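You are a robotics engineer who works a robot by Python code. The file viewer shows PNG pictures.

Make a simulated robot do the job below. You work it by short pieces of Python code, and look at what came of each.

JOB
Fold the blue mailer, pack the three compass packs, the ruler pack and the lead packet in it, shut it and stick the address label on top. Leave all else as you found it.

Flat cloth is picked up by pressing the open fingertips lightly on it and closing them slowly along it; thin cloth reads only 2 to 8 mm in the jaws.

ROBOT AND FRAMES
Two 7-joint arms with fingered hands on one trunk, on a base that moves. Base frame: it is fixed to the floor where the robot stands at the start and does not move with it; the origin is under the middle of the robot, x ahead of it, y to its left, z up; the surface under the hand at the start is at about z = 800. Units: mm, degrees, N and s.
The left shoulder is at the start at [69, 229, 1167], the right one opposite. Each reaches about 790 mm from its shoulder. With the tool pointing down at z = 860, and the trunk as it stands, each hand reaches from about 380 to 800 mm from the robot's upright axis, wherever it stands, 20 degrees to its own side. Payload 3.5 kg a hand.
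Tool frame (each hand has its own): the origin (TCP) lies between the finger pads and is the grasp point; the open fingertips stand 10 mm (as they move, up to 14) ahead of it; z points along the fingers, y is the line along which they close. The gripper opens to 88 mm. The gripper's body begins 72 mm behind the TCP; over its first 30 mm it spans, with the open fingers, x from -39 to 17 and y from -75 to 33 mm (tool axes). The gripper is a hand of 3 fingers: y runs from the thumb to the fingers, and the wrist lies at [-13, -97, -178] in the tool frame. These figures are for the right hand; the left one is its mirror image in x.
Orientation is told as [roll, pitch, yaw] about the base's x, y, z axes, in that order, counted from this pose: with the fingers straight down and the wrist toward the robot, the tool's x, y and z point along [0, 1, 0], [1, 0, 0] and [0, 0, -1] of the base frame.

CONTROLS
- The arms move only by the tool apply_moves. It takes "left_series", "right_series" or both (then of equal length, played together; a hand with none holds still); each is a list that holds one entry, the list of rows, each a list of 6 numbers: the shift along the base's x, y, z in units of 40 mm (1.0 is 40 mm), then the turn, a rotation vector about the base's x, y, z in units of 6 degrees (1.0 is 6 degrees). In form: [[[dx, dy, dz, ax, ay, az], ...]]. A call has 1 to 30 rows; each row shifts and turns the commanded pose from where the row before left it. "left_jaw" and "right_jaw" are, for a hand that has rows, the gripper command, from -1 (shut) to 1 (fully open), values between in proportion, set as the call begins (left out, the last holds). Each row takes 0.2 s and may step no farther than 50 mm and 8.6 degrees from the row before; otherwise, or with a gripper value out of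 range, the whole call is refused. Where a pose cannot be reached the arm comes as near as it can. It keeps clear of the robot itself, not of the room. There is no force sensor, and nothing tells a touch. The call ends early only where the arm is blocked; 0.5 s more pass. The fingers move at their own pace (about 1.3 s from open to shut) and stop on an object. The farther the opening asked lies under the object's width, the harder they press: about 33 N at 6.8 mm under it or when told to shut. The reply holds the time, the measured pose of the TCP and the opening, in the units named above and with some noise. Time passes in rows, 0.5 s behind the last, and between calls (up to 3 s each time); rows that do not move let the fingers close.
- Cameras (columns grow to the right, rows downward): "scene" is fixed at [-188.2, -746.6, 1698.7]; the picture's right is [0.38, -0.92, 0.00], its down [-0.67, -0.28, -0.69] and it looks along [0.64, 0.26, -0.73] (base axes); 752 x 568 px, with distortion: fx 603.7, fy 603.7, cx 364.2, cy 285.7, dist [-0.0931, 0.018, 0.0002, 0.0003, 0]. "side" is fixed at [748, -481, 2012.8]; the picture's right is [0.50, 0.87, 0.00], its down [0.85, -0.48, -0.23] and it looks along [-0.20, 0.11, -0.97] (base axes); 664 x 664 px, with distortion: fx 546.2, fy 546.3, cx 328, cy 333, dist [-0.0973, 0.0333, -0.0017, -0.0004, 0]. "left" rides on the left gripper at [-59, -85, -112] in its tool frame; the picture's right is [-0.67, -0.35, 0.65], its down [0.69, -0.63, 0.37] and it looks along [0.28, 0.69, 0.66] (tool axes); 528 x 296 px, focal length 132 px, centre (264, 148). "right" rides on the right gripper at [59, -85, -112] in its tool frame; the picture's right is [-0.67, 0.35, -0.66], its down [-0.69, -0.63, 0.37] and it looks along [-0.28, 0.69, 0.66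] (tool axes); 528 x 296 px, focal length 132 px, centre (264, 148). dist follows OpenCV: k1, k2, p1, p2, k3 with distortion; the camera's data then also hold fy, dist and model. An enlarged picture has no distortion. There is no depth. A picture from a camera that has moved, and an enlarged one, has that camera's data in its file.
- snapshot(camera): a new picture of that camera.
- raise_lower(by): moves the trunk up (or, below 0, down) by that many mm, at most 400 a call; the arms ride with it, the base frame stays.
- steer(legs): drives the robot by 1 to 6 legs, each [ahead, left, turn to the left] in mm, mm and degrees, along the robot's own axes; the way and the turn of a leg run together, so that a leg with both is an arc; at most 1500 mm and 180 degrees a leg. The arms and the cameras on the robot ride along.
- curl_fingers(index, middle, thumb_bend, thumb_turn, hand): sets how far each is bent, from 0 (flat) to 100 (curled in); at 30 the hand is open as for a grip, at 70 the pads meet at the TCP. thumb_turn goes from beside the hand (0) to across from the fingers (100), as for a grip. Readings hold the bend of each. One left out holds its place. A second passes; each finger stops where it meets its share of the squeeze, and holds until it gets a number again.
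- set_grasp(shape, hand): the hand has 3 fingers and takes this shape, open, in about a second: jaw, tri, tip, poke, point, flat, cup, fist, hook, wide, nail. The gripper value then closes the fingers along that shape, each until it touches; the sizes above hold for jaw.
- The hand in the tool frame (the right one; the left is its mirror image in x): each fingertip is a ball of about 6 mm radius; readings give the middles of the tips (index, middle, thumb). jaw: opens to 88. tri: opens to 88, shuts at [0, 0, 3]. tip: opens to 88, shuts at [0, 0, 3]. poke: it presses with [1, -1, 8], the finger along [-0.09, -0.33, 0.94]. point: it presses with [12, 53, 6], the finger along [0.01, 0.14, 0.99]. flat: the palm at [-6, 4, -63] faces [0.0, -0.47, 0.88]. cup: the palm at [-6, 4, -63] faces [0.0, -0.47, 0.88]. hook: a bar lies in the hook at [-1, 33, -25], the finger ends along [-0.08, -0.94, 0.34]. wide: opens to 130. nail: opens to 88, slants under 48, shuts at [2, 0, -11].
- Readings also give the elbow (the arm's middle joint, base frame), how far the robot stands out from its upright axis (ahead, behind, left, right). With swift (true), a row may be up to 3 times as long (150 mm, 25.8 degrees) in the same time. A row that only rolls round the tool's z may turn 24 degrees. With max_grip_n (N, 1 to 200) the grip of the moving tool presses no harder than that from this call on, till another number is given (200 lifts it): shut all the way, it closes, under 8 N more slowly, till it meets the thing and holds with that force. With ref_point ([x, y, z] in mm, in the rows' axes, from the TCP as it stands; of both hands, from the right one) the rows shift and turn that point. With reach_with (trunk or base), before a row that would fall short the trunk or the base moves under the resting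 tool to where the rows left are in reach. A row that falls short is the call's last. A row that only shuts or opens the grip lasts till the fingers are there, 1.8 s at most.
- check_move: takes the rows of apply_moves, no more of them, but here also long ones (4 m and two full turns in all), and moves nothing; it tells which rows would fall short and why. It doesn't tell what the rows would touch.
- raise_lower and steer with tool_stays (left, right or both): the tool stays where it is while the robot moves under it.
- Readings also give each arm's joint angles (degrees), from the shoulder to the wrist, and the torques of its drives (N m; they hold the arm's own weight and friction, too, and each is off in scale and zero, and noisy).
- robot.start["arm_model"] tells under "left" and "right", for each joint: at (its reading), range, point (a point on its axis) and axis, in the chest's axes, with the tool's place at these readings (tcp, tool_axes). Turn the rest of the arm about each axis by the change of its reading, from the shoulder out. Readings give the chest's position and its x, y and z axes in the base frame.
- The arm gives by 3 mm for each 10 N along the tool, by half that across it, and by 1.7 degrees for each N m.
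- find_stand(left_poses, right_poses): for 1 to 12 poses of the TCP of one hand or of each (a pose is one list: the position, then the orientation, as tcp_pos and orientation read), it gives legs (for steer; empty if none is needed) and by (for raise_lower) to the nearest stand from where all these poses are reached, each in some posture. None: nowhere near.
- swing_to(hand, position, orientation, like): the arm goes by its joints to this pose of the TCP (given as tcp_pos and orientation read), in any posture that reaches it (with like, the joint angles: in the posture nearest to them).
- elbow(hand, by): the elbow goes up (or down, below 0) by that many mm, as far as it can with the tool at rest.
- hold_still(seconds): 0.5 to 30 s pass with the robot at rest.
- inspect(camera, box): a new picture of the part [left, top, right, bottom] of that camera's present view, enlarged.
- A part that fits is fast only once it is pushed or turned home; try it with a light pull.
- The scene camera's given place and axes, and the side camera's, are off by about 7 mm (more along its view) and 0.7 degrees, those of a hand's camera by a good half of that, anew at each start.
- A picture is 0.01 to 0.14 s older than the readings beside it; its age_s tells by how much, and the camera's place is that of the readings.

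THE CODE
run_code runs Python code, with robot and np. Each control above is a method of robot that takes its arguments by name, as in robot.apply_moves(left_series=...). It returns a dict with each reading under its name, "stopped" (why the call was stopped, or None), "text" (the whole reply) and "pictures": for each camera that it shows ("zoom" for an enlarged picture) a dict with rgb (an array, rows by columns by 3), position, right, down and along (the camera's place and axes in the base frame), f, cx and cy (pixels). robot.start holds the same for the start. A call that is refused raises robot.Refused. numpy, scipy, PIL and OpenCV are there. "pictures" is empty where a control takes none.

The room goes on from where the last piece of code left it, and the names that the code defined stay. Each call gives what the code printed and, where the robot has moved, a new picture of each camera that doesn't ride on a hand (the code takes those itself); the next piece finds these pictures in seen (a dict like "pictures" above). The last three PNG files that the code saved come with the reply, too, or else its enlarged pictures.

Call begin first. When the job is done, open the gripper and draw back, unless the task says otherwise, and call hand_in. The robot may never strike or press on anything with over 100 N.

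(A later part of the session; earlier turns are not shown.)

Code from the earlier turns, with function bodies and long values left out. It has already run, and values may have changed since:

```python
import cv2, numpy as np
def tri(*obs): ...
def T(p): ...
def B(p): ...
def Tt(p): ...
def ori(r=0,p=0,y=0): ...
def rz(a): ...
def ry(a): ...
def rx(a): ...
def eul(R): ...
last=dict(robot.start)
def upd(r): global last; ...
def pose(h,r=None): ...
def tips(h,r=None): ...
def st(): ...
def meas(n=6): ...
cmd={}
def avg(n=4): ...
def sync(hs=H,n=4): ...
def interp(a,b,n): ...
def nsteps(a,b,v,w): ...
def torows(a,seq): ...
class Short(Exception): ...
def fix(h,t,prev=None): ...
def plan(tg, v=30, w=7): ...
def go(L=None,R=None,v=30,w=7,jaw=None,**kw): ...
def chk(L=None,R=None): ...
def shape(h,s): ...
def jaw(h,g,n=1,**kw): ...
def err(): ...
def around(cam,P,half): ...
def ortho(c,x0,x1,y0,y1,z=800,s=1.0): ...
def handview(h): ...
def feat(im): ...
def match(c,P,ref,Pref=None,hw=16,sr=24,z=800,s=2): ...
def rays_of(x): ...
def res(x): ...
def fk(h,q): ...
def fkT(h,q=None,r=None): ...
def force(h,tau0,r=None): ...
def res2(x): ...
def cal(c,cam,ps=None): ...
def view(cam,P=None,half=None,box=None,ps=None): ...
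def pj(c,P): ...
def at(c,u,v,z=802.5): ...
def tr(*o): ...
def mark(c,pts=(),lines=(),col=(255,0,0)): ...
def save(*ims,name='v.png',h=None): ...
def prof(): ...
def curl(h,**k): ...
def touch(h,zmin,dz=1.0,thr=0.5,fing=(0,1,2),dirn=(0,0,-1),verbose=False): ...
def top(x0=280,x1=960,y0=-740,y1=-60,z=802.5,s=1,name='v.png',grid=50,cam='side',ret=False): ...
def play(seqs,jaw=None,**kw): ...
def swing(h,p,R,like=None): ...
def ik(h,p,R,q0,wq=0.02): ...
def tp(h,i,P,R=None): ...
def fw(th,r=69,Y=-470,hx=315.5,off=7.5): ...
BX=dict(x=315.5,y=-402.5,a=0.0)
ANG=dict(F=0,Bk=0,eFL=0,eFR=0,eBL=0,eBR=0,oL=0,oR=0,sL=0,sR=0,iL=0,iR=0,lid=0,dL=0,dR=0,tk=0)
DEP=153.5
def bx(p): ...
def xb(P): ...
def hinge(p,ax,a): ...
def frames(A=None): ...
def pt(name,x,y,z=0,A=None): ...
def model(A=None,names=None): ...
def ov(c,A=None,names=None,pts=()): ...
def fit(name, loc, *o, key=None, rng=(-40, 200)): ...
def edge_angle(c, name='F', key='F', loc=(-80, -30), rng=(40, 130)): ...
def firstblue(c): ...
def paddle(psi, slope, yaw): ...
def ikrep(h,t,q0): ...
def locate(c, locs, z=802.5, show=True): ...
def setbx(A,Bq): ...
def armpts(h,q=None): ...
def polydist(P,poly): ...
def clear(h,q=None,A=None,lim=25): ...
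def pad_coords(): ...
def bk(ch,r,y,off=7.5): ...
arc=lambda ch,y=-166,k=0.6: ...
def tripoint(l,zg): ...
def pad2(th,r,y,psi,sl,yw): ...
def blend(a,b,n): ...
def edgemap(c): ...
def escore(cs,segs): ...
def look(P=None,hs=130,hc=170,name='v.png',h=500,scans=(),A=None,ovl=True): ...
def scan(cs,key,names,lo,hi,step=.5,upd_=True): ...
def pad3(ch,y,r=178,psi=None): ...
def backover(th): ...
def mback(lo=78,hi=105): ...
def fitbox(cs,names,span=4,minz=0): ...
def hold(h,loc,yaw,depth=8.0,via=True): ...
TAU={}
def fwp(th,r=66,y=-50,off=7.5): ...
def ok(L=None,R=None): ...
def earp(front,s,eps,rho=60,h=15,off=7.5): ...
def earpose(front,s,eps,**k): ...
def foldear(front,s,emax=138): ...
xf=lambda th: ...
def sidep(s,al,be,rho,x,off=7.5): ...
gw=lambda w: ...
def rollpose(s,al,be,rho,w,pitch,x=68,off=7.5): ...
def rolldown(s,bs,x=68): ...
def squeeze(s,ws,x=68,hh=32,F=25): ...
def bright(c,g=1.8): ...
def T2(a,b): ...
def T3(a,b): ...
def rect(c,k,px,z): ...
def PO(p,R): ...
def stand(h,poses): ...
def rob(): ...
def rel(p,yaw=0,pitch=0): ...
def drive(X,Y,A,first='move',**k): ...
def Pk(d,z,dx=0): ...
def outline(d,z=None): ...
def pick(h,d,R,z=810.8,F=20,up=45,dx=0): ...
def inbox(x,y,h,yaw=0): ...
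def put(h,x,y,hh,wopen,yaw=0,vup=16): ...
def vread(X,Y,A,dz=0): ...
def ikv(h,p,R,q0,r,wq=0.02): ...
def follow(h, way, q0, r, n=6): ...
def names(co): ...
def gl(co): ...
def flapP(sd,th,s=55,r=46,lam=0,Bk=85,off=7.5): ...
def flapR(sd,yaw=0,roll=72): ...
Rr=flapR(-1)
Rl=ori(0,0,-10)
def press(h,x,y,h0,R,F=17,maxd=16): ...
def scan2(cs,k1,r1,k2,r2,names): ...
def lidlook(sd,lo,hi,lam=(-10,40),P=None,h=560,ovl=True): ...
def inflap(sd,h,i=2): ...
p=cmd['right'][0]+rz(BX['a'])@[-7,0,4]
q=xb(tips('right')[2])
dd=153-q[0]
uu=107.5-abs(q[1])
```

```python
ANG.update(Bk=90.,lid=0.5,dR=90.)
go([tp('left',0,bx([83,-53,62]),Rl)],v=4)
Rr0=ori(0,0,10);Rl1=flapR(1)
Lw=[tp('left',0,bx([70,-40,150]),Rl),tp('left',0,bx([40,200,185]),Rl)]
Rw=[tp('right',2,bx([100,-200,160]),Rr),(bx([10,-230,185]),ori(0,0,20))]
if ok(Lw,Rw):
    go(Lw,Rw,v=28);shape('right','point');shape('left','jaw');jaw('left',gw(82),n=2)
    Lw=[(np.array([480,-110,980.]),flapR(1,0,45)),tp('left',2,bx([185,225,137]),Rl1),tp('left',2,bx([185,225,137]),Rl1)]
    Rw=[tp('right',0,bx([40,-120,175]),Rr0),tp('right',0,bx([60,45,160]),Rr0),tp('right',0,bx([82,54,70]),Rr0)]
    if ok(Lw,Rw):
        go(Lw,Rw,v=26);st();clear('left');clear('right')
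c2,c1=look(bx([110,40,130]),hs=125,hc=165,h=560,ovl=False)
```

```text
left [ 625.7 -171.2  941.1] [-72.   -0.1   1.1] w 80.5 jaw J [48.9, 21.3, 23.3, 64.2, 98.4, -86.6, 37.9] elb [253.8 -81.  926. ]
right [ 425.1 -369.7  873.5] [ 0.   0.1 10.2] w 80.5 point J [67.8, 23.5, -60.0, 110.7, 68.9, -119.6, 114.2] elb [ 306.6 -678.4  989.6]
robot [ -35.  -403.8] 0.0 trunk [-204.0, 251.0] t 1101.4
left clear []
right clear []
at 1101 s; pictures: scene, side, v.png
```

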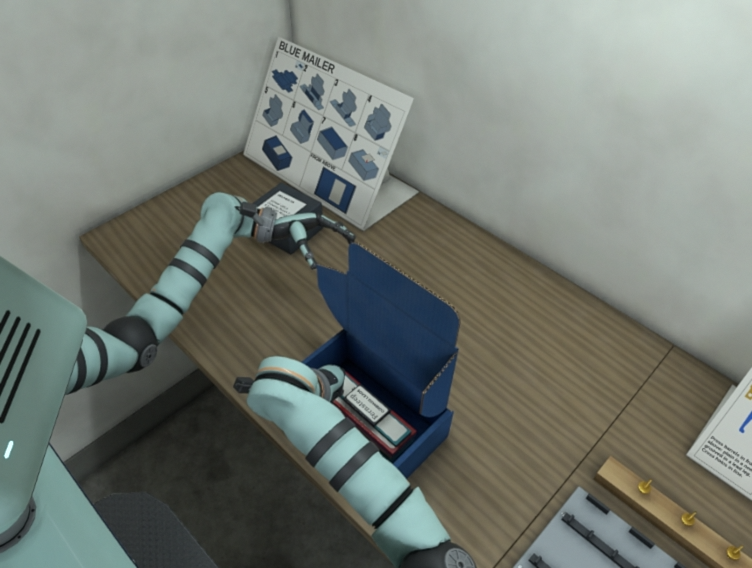

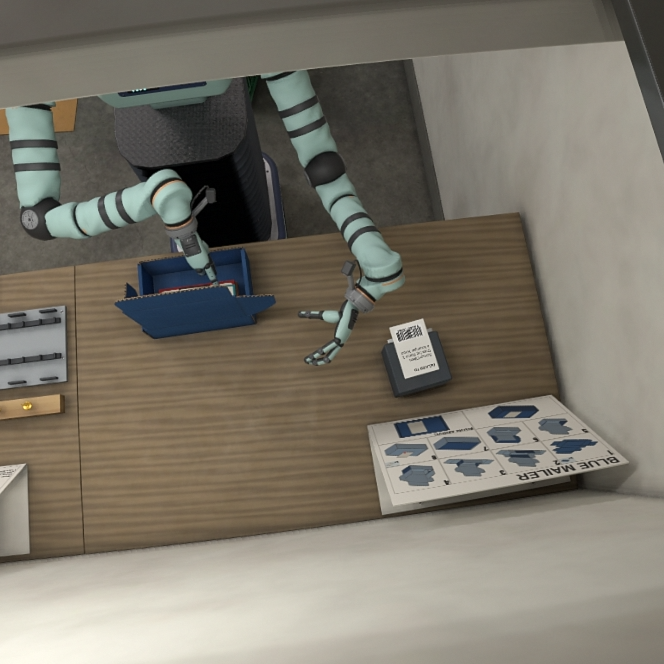

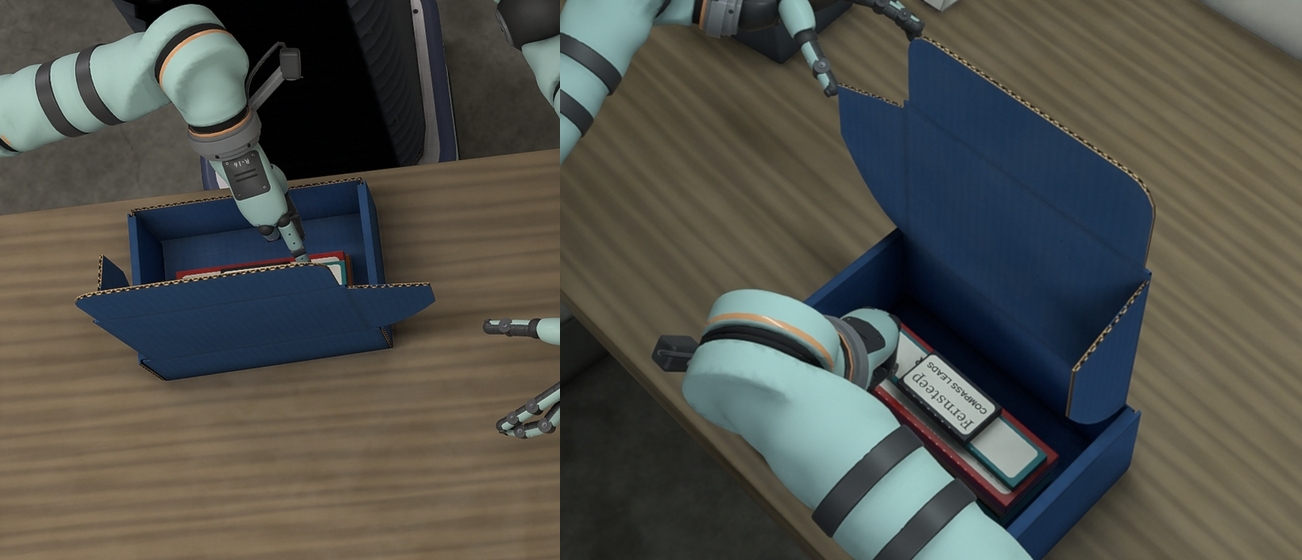

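```python
press('right',81,54,48,Rr0,F=15)
go([tp('left',2,bx([185,154,136]),Rl1)],v=15)
go([tp('left',2,bx([160,154,134]),Rl1),tp('left',2,bx([134,153,131]),Rl1),tp('left',2,bx([120,150,128]),Rl1)],v=8)
c2,c1=lidlook(1,0,70);inflap(1,'left')
```

```text
5 [79.2 54.8 54.2] [ 1.7  2.5 -1.2]
8 [80.2 52.8 52.9] [2.5 3.1 0.7]
10 [79.1 54.7 51.8] [1.6 2.2 4.9]
12 [81.1 52.8 50.6] [1.5 2.9 6.7]
14 [80.7 54.4 51.7] [1.3 2.3 8.7]
16 [80.4 54.4 51.5] [ 0.5  1.4 12.9]
Bk 92.0 lid 10.0 0.088
dL 36.0 score 0.115 mean 0.056
tip in flap: s 53 r 44 off 11 local [123. 149. 129.]
at 1111 s; pictures: scene, side, v.png
```

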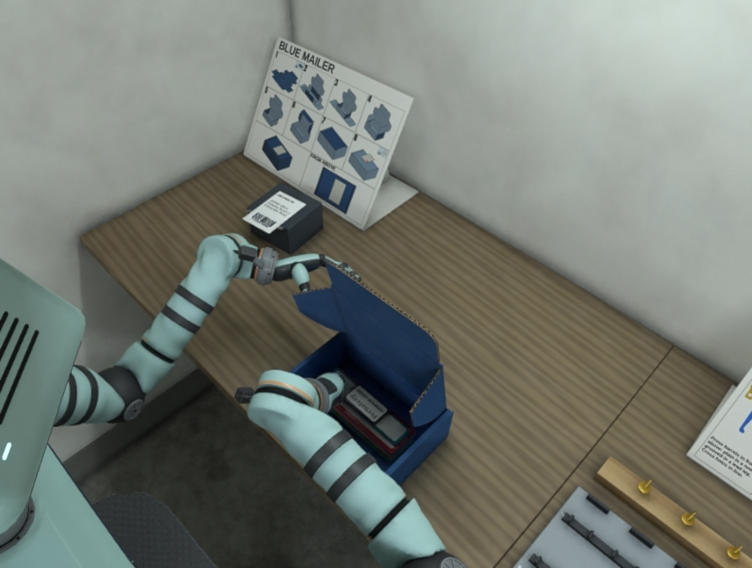

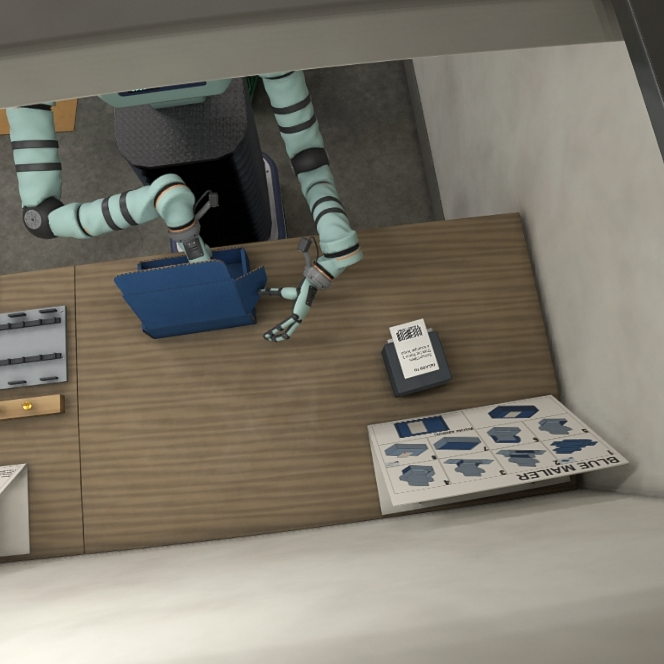

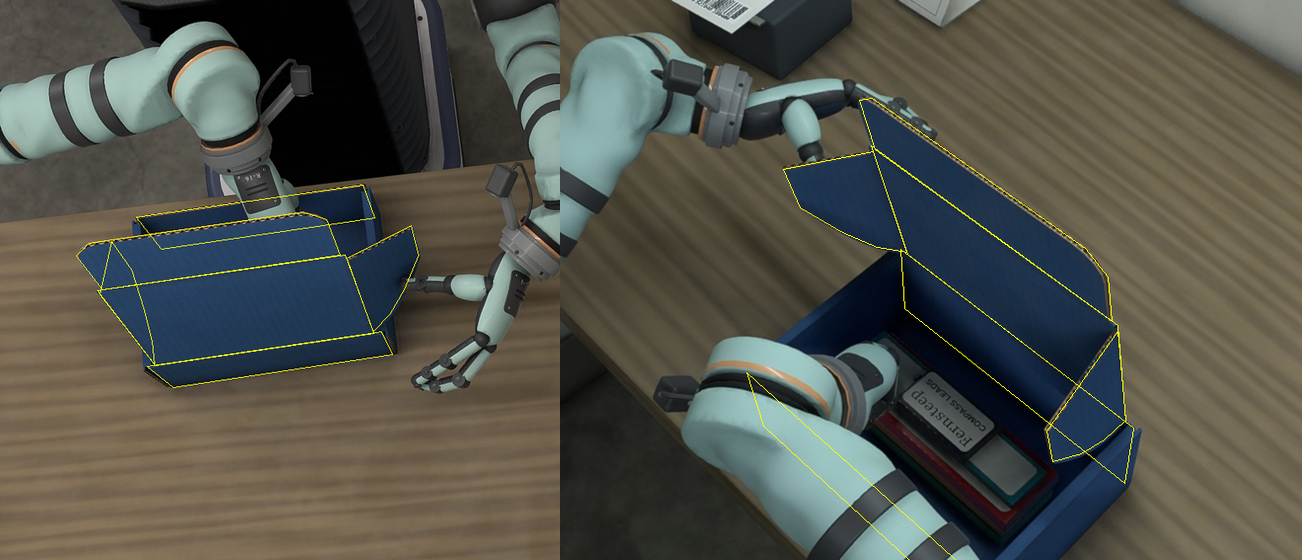

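```python
W=[flapP(1,th,s=58,r=46,lam=lam,Bk=Bk) for th,lam,Bk in ((50,11,90),(65,8,90),(78,5,90),(90,2,89))]
go([tp('left',2,p,Rl1) for p in W],v=7);print([xb(t).round() for t in tips('left')])
p=cmd['left'][0]+rz(BX['a'])@[-10,0,4]
play({'left':interp(cmd['left'],(p,Rl1),4)},{'left':gw(44)});print([xb(t).round() for t in tips('left')],last['left_grip_width'])
go([tp('left',2,bx([114,100,147]),Rl1),tp('left',2,bx([115,81,150]),Rl1)],v=6)
def angest(h):
    q=xb(tips(h)[2]);dd=153-q[0];uu=107.5-abs(q[1]);print(q,90+np.degrees(np.arctan2(uu,dd)+np.arcsin(7.5/np.hypot(uu,dd))))
angest('left');c2,c1=lidlook(1,95,150,lam=(-15,10));a_=ov(c1,None,['lid','dL'])
go([tp('left',2,bx([114,105,148]),Rl1),tp('left',2,bx([113,150,146]),Rl1)],v=9)
c2,c1=lidlook(1,55,120,lam=(-15,10));inflap(1,'left')
```

```text
[array([205., 112., 142.]), array([205., 116., 129.]), array([113., 114., 140.])]
[array([172., 113., 147.]), array([175., 118., 134.]), array([121., 116., 142.])] 42.0
[112.8  79.6 151.4] 133.50672915645657
Bk 90.5 lid -1.0 0.100
dL 132.0 score 0.133 mean 0.093
Bk 90.5 lid 0.0 0.092
dL 87.0 score 0.113 mean 0.074
tip in flap: s 65 r 40 off 42 local [115. 152. 145.]
at 1119 s; pictures: scene, side, v.png
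```

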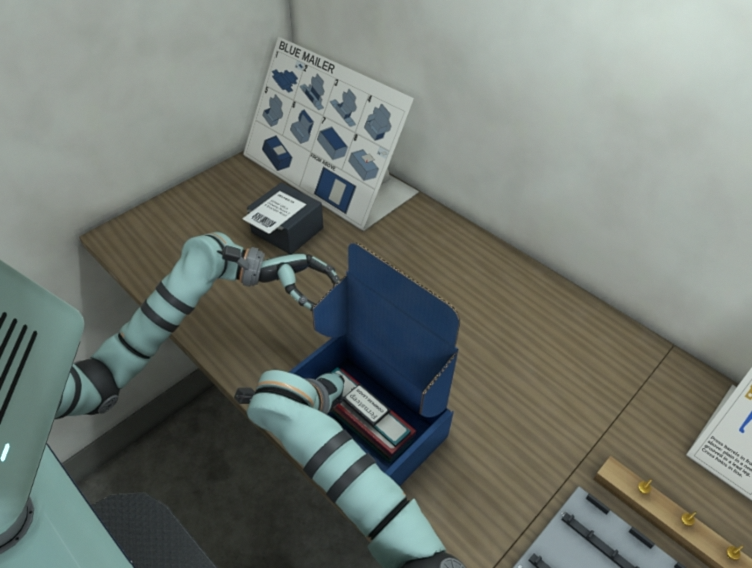

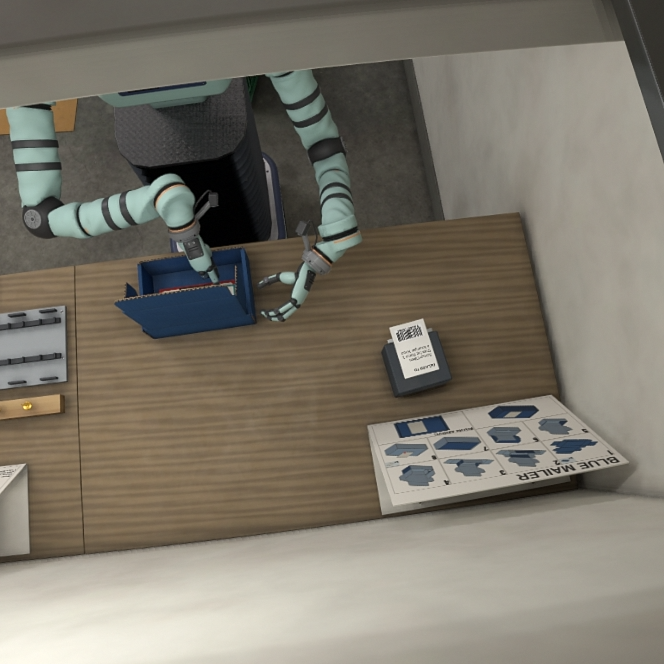

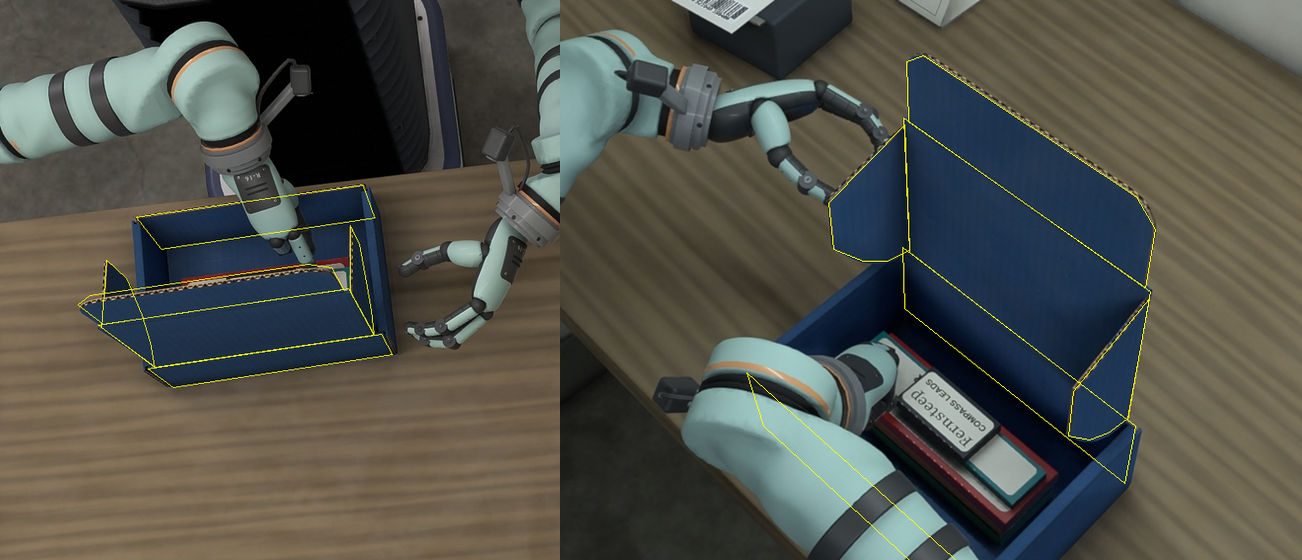

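```python
go([tp('left',2,bx([114,110,148]),Rl1),tp('left',2,bx([116.5,77.5,150]),Rl1)],v=8);angest('left')
go([tp('left',2,bx([114,105,148]),Rl1),tp('left',2,bx([113,160,146]),Rl1)],v=10)
go(None,[tp('right',0,bx([80,54,64]),Rr0)],v=5)
Lw=[tp('left',2,bx([90,220,165]),Rl1),(bx([-10,260,190]),ori(0,0,-25))]
Rw=[tp('right',0,bx([55,30,150]),Rr0),(bx([-50,-120,230]),ori(0,0,10))]
if ok(Lw,Rw): go(Lw,Rw,v=26)
shape('right','flat');print(last['right_fingertips'],last['right_bend']);st()
c2,c1=lidlook(1,70,110,lam=(-6,6),P=bx([110,0,150]));scan([c1,c2],'dR',['dR'],70,110)
c3=view('right',box=[150,40,450,296]);c4=view('scene',pose('right')[0]+[0,0,50],100);save(c3,c4,name='b.png',h=450)
```

```text
[115.5  82.  150.3] 133.71263367695698
[[10.3, 77.9, -17.0], [-9.0, 83.3, -10.3], [36.8, 47.1, -38.7]] [1.0, 5.0, 33.0, 13.0]
left [ 386.  -140.4  991. ] [ -0.1  -0.1 -25. ] w 43.4 jaw J [30.6, 65.9, 2.9, 134.6, 106.0, -108.7, 61.9] elb [ 144.7   99.5 1019.4]
right [ 349.  -523.2 1033.1] [ 0.   0.1 10.2] w 0.0 flat J [78.8, 58.6, -39.8, 143.8, 117.2, -132.5, 130.4] elb [ 285.9 -824.4 1124.2]
robot [ -35.  -403.8] 0.0 trunk [-204.0, 251.0] t 1130.1
Bk 92.0 lid -3.0 0.092
dL 91.0 score 0.122 mean 0.077
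dR 89.5 score 0.150 mean 0.097
at 1130 s; pictures: scene, side, v.png, b.png
```

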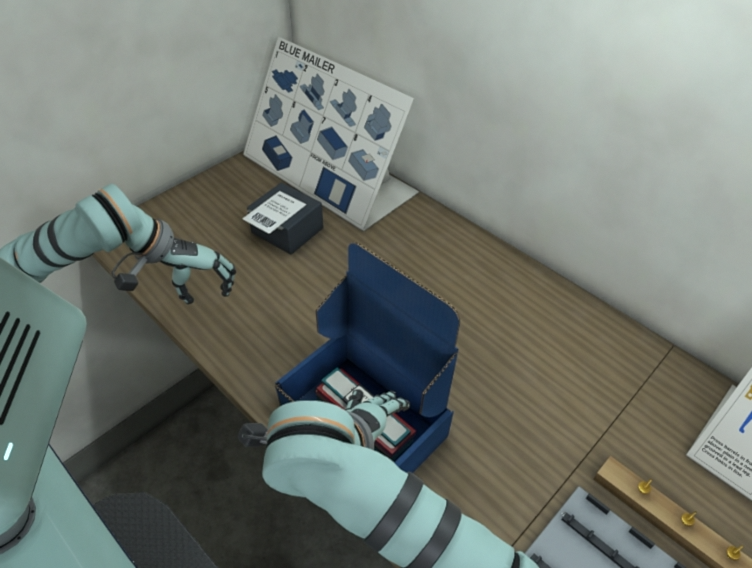

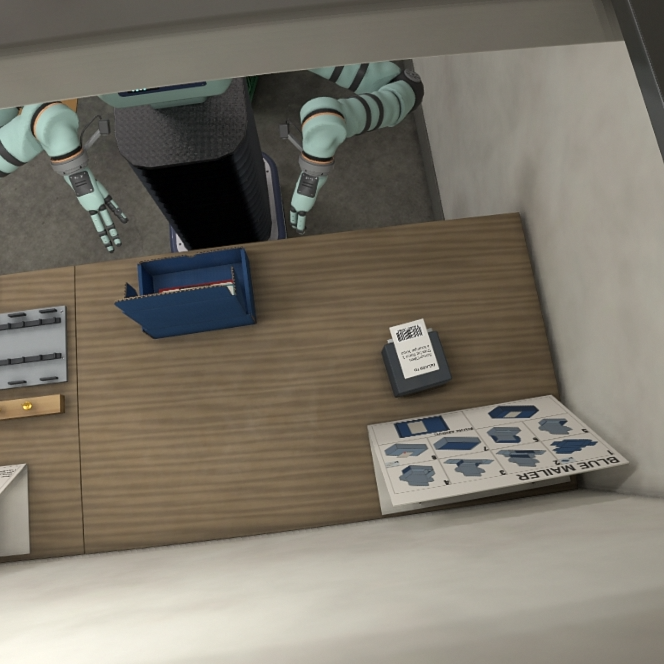

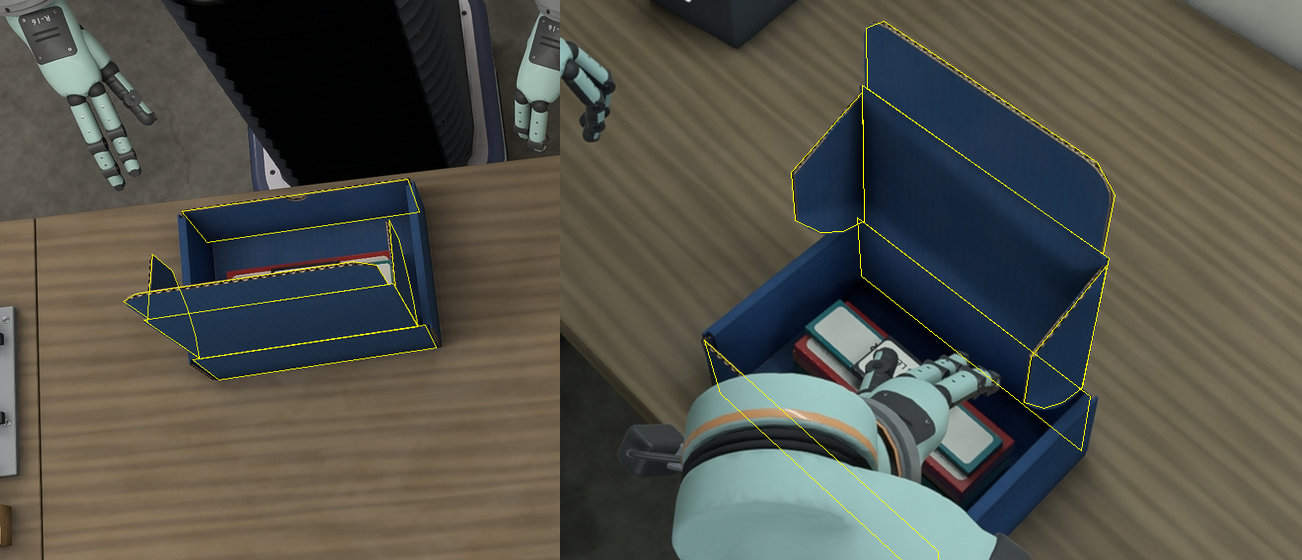

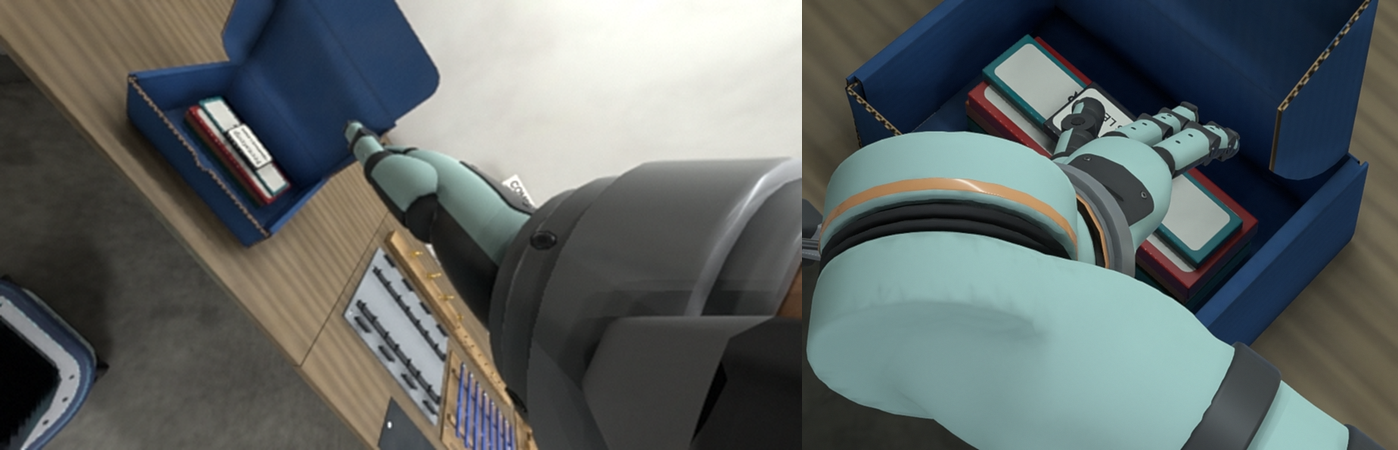

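```python
ANG.update(Bk=90.,lid=0.,dL=91.,dR=90.,tk=0.)
def palmP(x,h,p,a=66,n=9,y=0):
    R=rz(BX['a'])@ori(0,-p,0);C=np.array([0,4,-63.])+a*np.array([0,.88,.47])+n*np.array([0,-.47,.88])
    return (bx([x,y,h])-R@C,R)
way=[(bx([-20,-60,330]),ori(0,-5,5)),palmP(120,365,12),palmP(157,335,12),palmP(157,311,12),palmP(108,298,36),palmP(101,282,52),palmP(85,255,60),palmP(84,209,66)]
follow('right',[cmd['right']]+way,last['right_joint angles'],last)
if ok(None,way):
    go(None,way[:3],v=25);go(None,way[3:4],v=8)
c2=view('side',bx([130,0,250]),90);c1=view('scene',bx([130,0,270]),110);c3=view('right',box=[180,60,380,200]);save(c2,c1,c3,h=450);st()
```

```text
e0.0 [ 103.   51.  -48.  128.  126. -137.  139.] elb [ 313. -756. 1216.] wr [ 304. -482. 1259.]
  e0.0 [ 100.   35.  -50.  109.  104. -139.  132.] elb [ 343. -682. 1177.] wr [ 376. -415. 1249.]
  e0.0 [  93.   31.  -47.  103.   91. -134.  121.] elb [ 346. -676. 1136.] wr [ 413. -415. 1219.]
  e0.0 [  90.   31.  -49.  105.   88. -132.  120.] elb [ 345. -679. 1119.] wr [ 413. -415. 1195.]
  e0.0 [  82.   32.  -61.  124.   59. -137.  133.] elb [ 337. -694. 1074.] wr [ 342. -416. 1117.]
  e0.0 [  82.   33.  -77.  123.   35. -133.  139.] elb [ 334. -700. 1065.] wr [ 337. -416. 1055.]
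  e0.0 [  79.   31.  -85.  120.   23. -135.  145.] elb [ 328. -696. 1043.] wr [ 326. -416. 1006.]
  e0.0 [  76.   28.  -93.  112.   12. -135.  152.] elb [ 322. -687. 1020.] wr [ 332. -416.  944.]
left [ 386.2 -141.6  990.9] [ -0.1  -0.1 -25. ] w 43.4 jaw J [30.3, 65.6, 2.8, 134.6, 105.6, -108.6, 61.7] elb [ 143.3   97.9 1019.2]
right [ 501.6 -399.1 1077.6] [ -0.2 -12.1   1.3] w 0.0 flat J [89.4, 30.0, -47.4, 105.3, 88.4, -134.5, 121.2] elb [ 343.8 -676.7 1116.9]
robot [ -35.  -403.8] 0.0 trunk [-204.0, 251.0] t 1134.2
at 1134 s; pictures: scene, side, v.png
```

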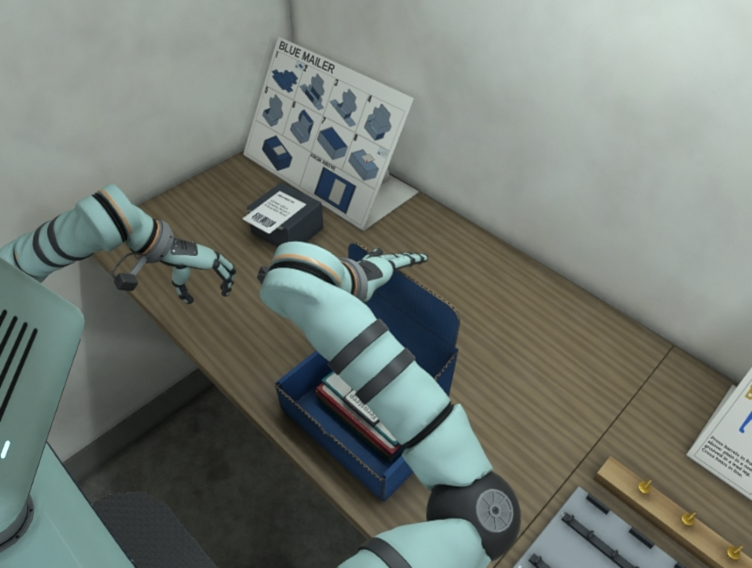

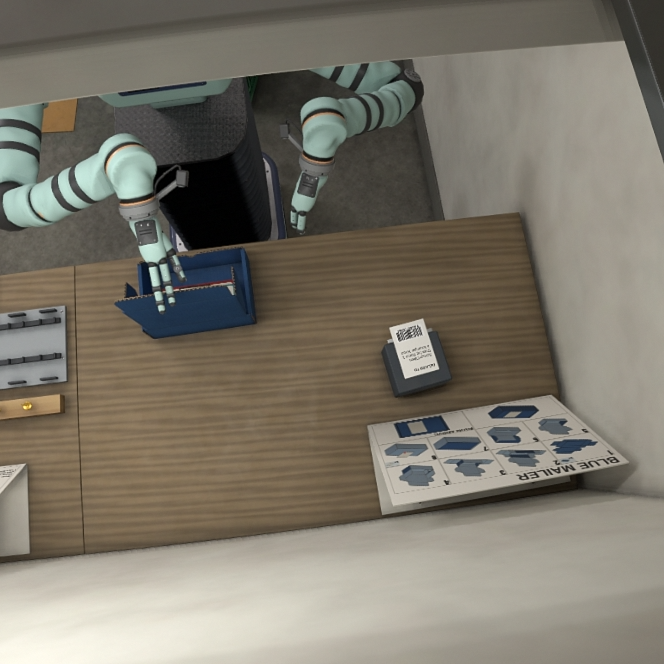

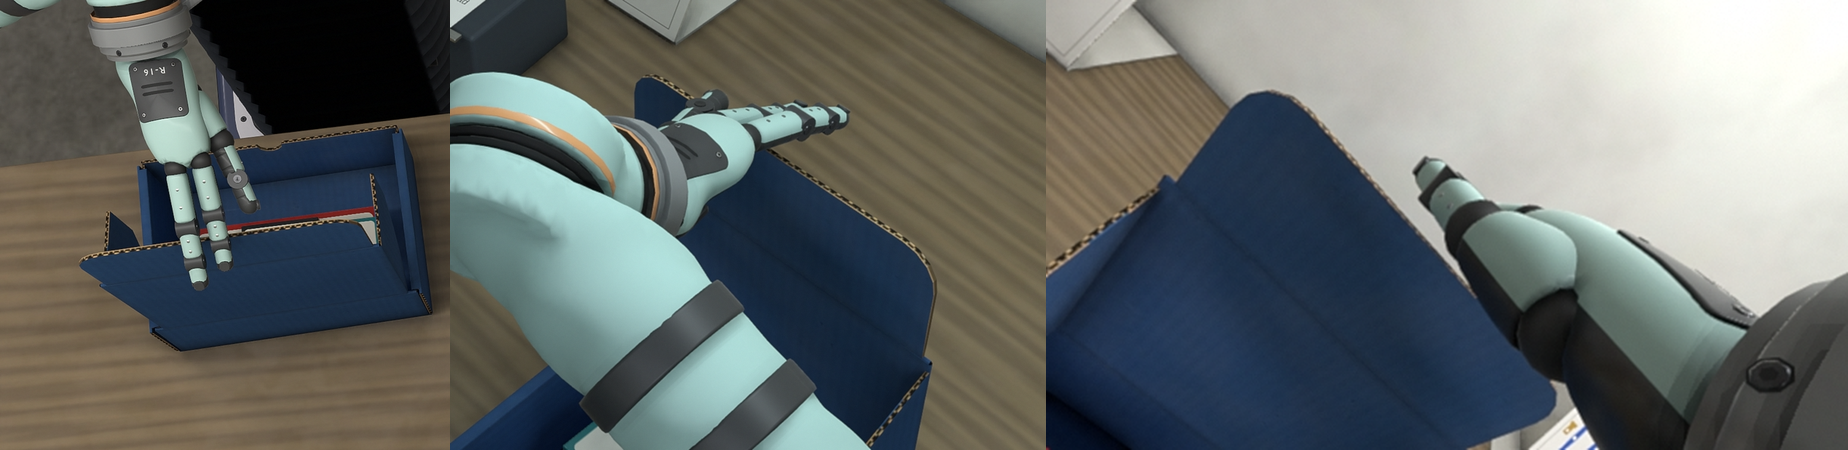

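```python
def tucklook(lam=(-15,40),tk=(0,120),h=520,P=None):
    P=bx([110,0,190]) if P is None else P
    c2=view('side',P,125);c1=view('scene',P,165);c3=view('left',box=[150,0,528,212]) if False else None
    cs=[c1,c2]
    scan(cs,'lid',['lid','dL','dR'],lam[0],lam[1],.5);scan(cs,'tk',['tk'],tk[0],tk[1],1)
    nm=['lid','tk','dL','dR','Bk','F'];save(ov(c2,None,nm),ov(c1,None,nm),h=h)
    e=pt('tk',DEP+304,0,0);p,R=pose('right');q=R.T@(e-p)-[0,4,-63]
    print('edge local',xb(e).round(),'on palm a %.0f n %.0f'%(q@[0,.88,.47],q@[0,-.47,.88]));return c2,c1
go(None,[palmP(145,304,12),palmP(125,301,18),palmP(108,297,28)],v=6,w=3)
c2,c1=tucklook(tk=(-10,60))
```

```text
lid 4.0 score 0.092 mean 0.046
tk -1.0 score 0.106 mean 0.039
edge local [139.  -0. 304.] on palm a 98 n 3
at 1137 s; pictures: scene, side, v.png
```

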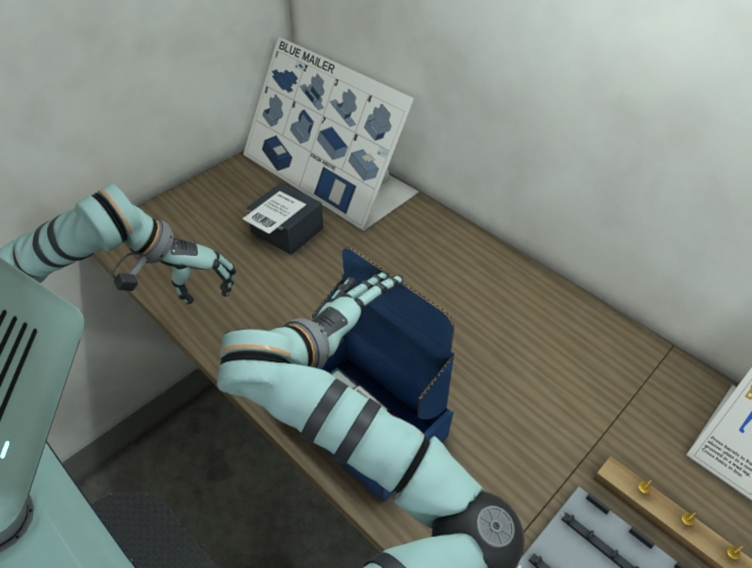

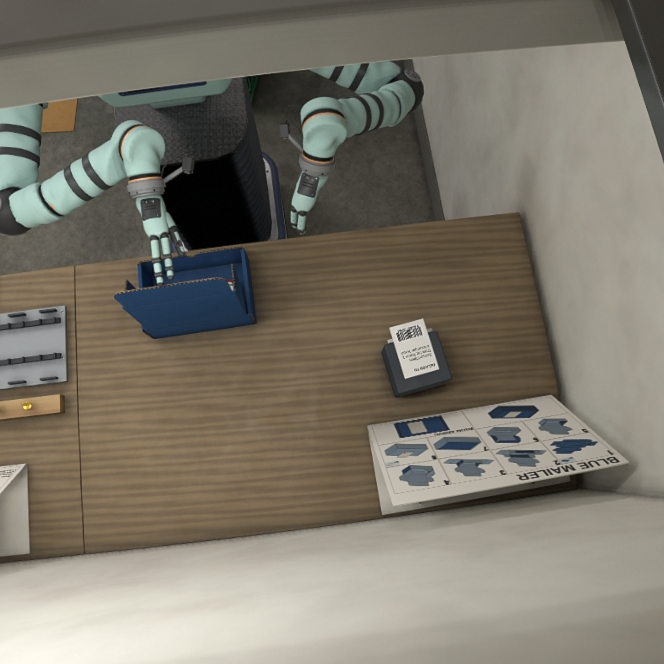

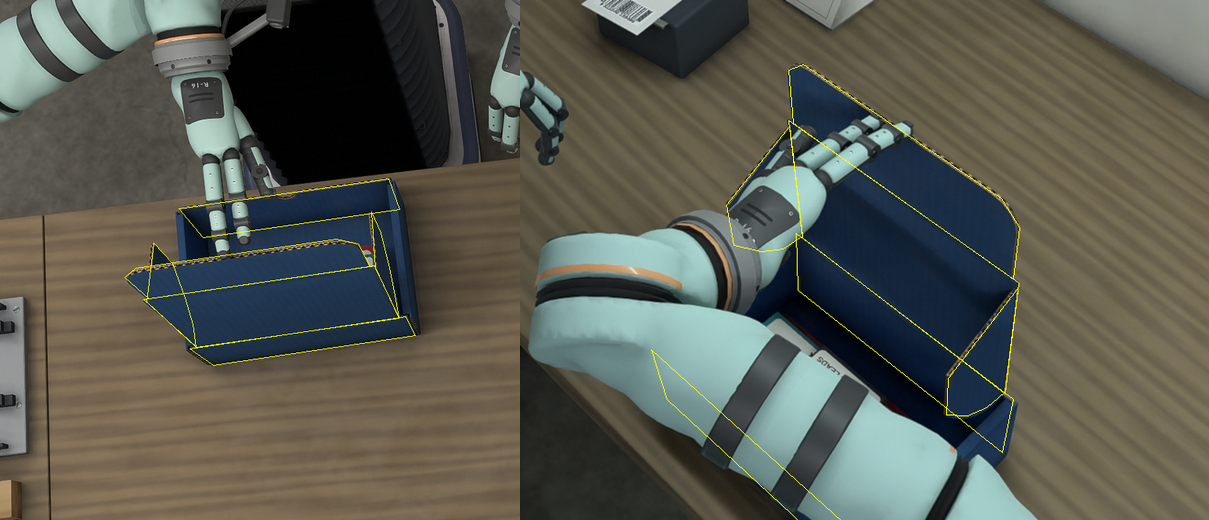

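```python
print(last['right_fingertips'],last['right_bend'],[xb(t).round() for t in tips('right')]);st()
c2=view('side',bx([130,0,290]),45);c1=view('scene',bx([130,0,295]),55);c3=view('right',box=[200,70,330,170]);c4=view('left',bx([130,0,295]),60)
save(c2,c1,c3,h=450);save(c4,name='b.png',h=400)
```

```text
[[10.0, 81.2, -21.0], [-8.6, 88.7, -17.4], [34.2, 48.3, -39.6]] [0.0, 0.0, 70.0, 0.0] [array([129.,  11., 306.]), array([137.,  -7., 307.]), array([ 91.,  35., 307.])]
left [ 386.2 -141.6  990.8] [ -0.1  -0.1 -25. ] w 43.4 jaw J [30.3, 65.6, 2.7, 134.6, 105.6, -108.6, 61.7] elb [ 143.3   97.9 1019.2]
right [ 464.2 -400.2 1051.2] [ -0.  -27.9   1.3] w 0.0 flat J [84.9, 31.6, -57.4, 122.8, 74.4, -140.9, 136.3] elb [ 338.8 -690.1 1091. ]
robot [ -35.  -403.8] 0.0 trunk [-204.0, 251.0] t 1136.6
at 1137 s; pictures: v.png, b.png
```

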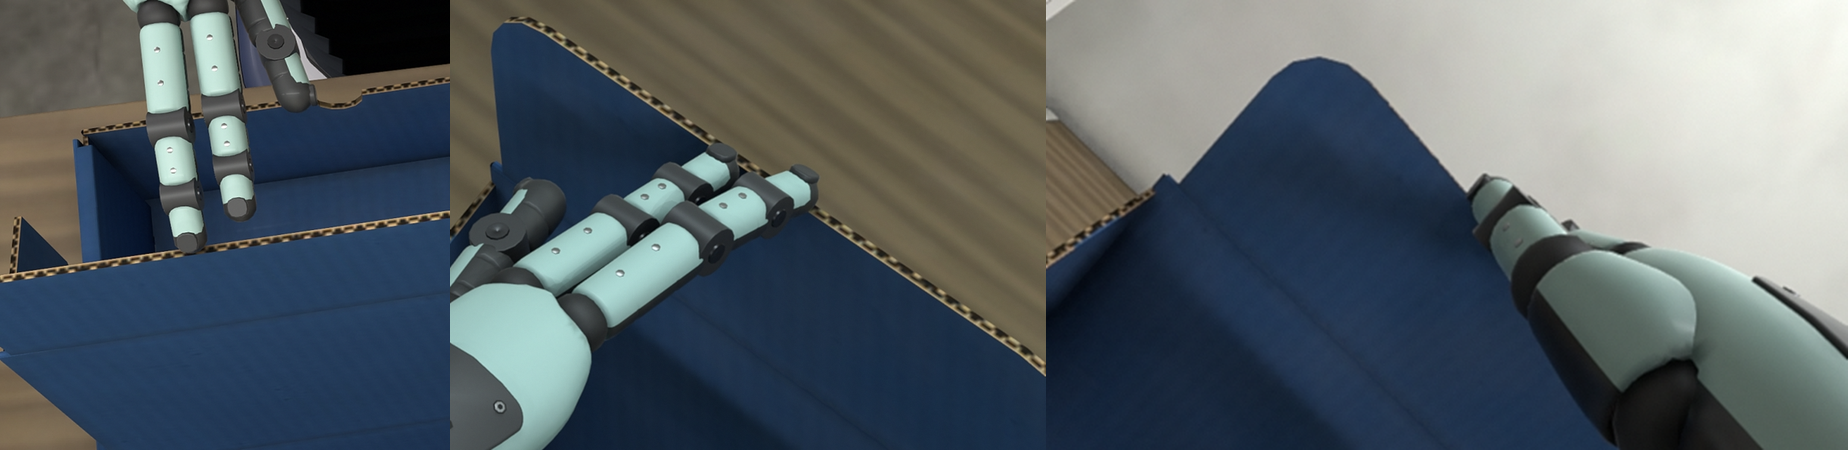

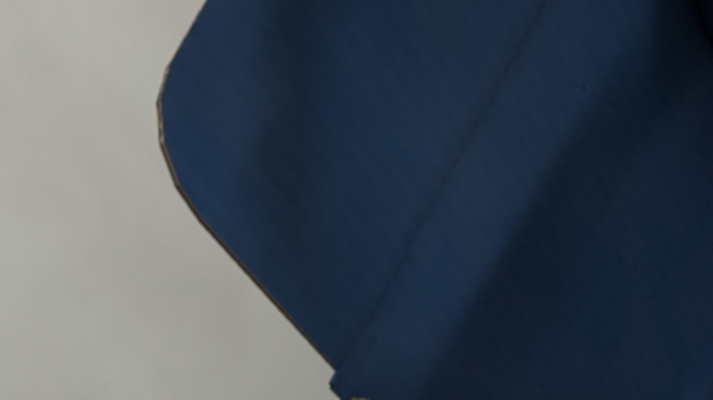

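```python
def pP(x,h,p,a=68): return palmP(x,h,p,a=a,n=6)
go(None,[palmP(108,325,24),pP(143,335,0),pP(143,308,0)],v=14,w=6)
go(None,[pP(139,303,0),pP(105,297,0)],v=6)
c2,c1=tucklook(tk=(-10,60));print(last['right_bend'],last['right_fingertips'])
```

```text
lid 11.0 score 0.067 mean 0.037
tk 1.0 score 0.103 mean 0.044
edge local [110.   0. 300.] on palm a 73 n 3
[0.0, 0.0, 70.0, 0.0] [[10.2, 81.0, -21.8], [-9.1, 88.6, -16.0], [34.2, 48.3, -39.6]]
at 1141 s; pictures: scene, side, v.png
```

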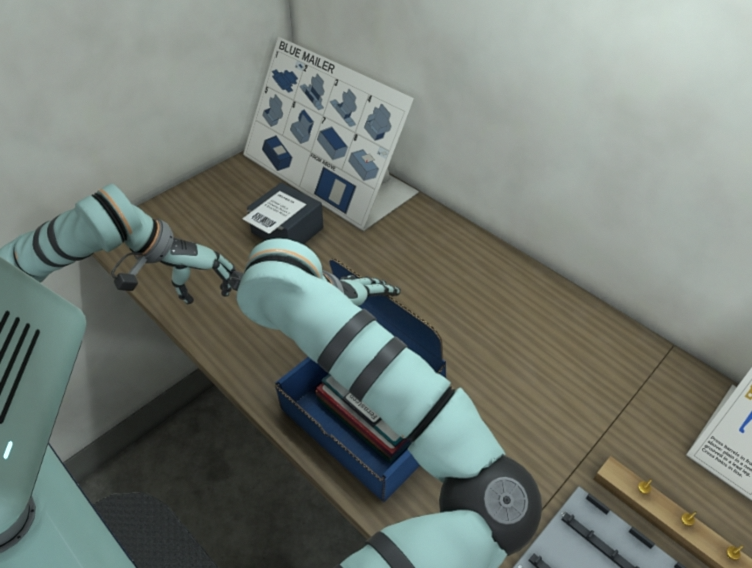

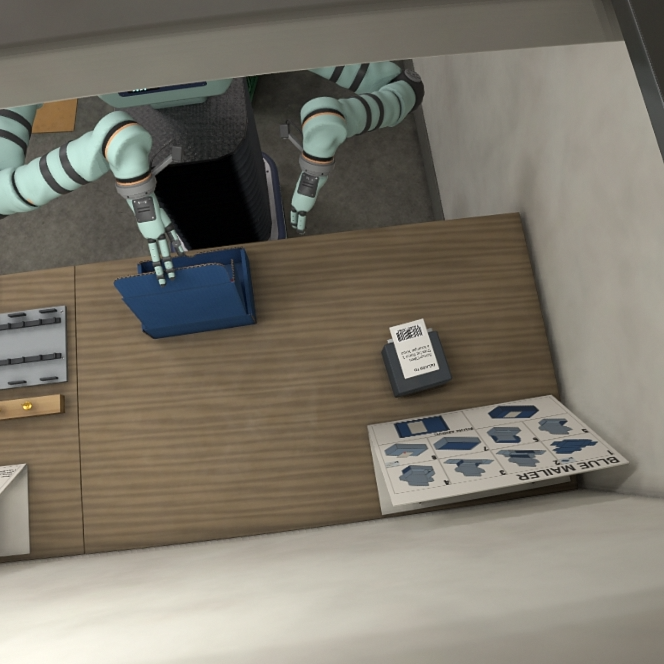

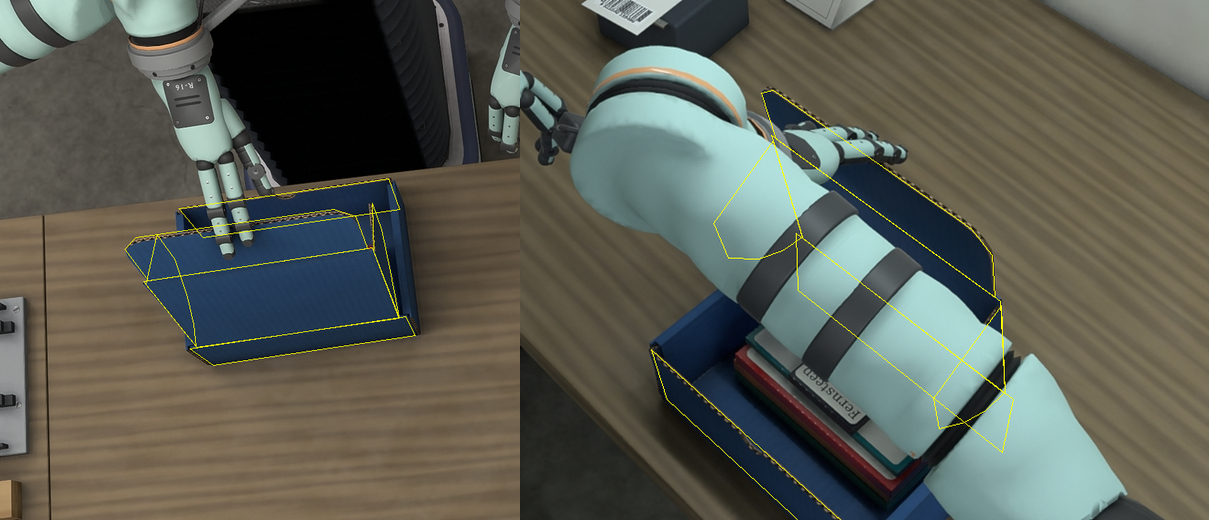

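```python
go(None,[pP(88,291,0)],v=6);TAU['right']=np.array(last['right_joint torques'])
for w_ in (pP(88,287,10),pP(89,283,17),pP(90,279,22)):
    go(None,[w_],v=2.5,w=3);print(force('right',TAU['right']).round(1),last['right_bend'],(cmd['right'][0]-pose('right')[0]).round(1))
c2,c1=tucklook(tk=(-10,70))
```

```text
[0.7 1.  1. ] [0.0, 0.0, 70.0, 0.0] [ 3.6  1.2 -2.3]
[-0.2 -2.2  0.9] [1.0, 0.0, 70.0, 0.0] [ 2.1 -0.3 -2.6]
[ 1.5 -0.9  3.4] [2.0, 0.0, 70.0, 0.0] [ 1.9 -0.3 -4.3]
lid 18.5 score 0.092 mean 0.046
tk 1.0 score 0.107 mean 0.043
edge local [ 81.  -0. 292.] on palm a 61 n -2
at 1147 s; pictures: scene, side, v.png
```

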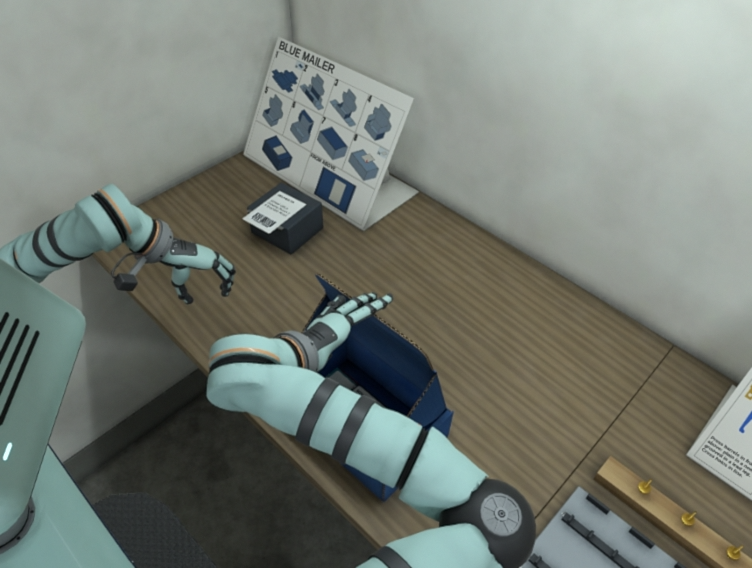

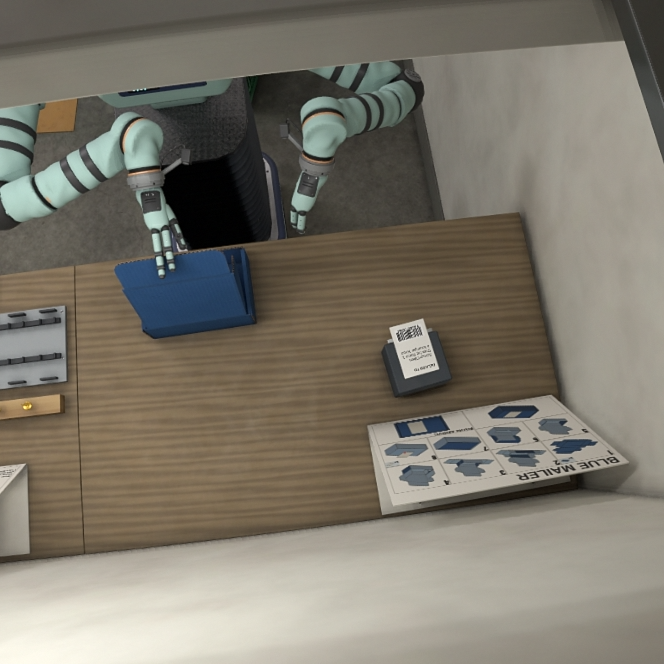

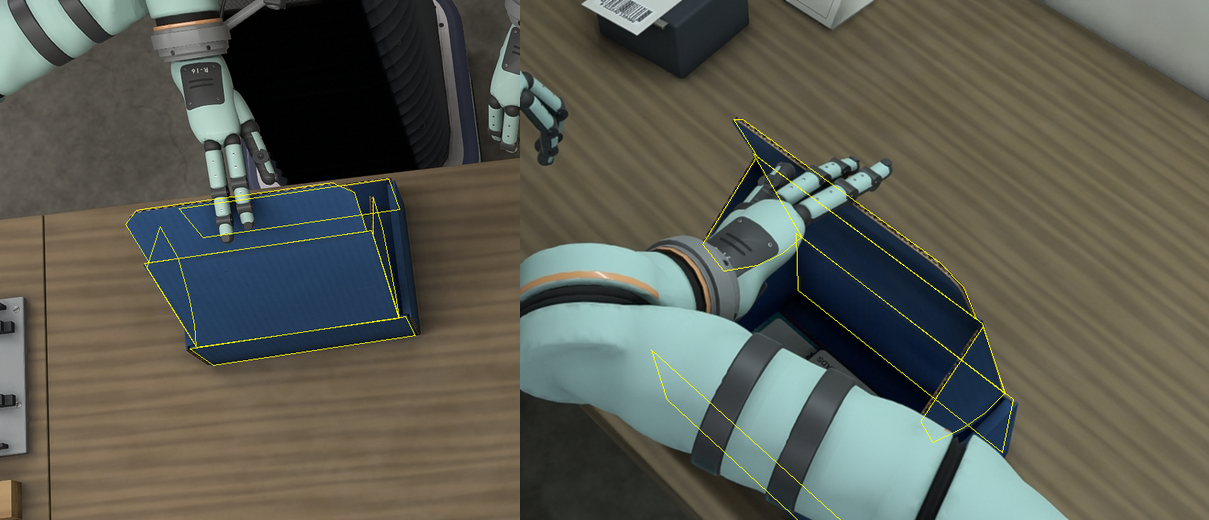

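```python
for w_ in (pP(90.5,275,22),pP(91,271,23),pP(92,267,24),pP(93,263,25)):
    go(None,[w_],v=2,w=3);f=force('right',TAU['right']);print(f.round(1),last['right_bend'],last['right_fingertips'][:2],(cmd['right'][0]-pose('right')[0]).round(1))
    if f[2]>13:break
c2,c1=tucklook(tk=(-30,70))
```

```text
[ 1.3 -0.4  1.7] [0.0, 1.0, 70.0, 0.0] [[9.4, 80.6, -21.9], [-8.8, 89.2, -18.4]] [ 1.9 -1.8 -4.5]
[0.9 0.8 5.8] [0.0, 0.0, 70.0, 0.0] [[10.0, 82.7, -23.3], [-9.2, 88.4, -16.2]] [ 3.2  1.5 -7. ]
[-2.8 -1.8 10.4] [1.0, 0.0, 24.0, 0.0] [[10.0, 80.4, -20.8], [-9.5, 90.0, -17.8]] [ 4.1  0.7 -7.7]
[-2.4 -2.1  9.9] [1.0, 0.0, 72.0, 0.0] [[9.1, 79.9, -19.6], [-9.5, 90.0, -17.8]] [ 4.8 -1.3 -7. ]
lid 13.0 score 0.093 mean 0.044
tk 27.0 score 0.132 mean 0.064
edge local [ 73.  -0. 283.] on palm a 53 n -6
at 1152 s; pictures: scene, side, v.png
```

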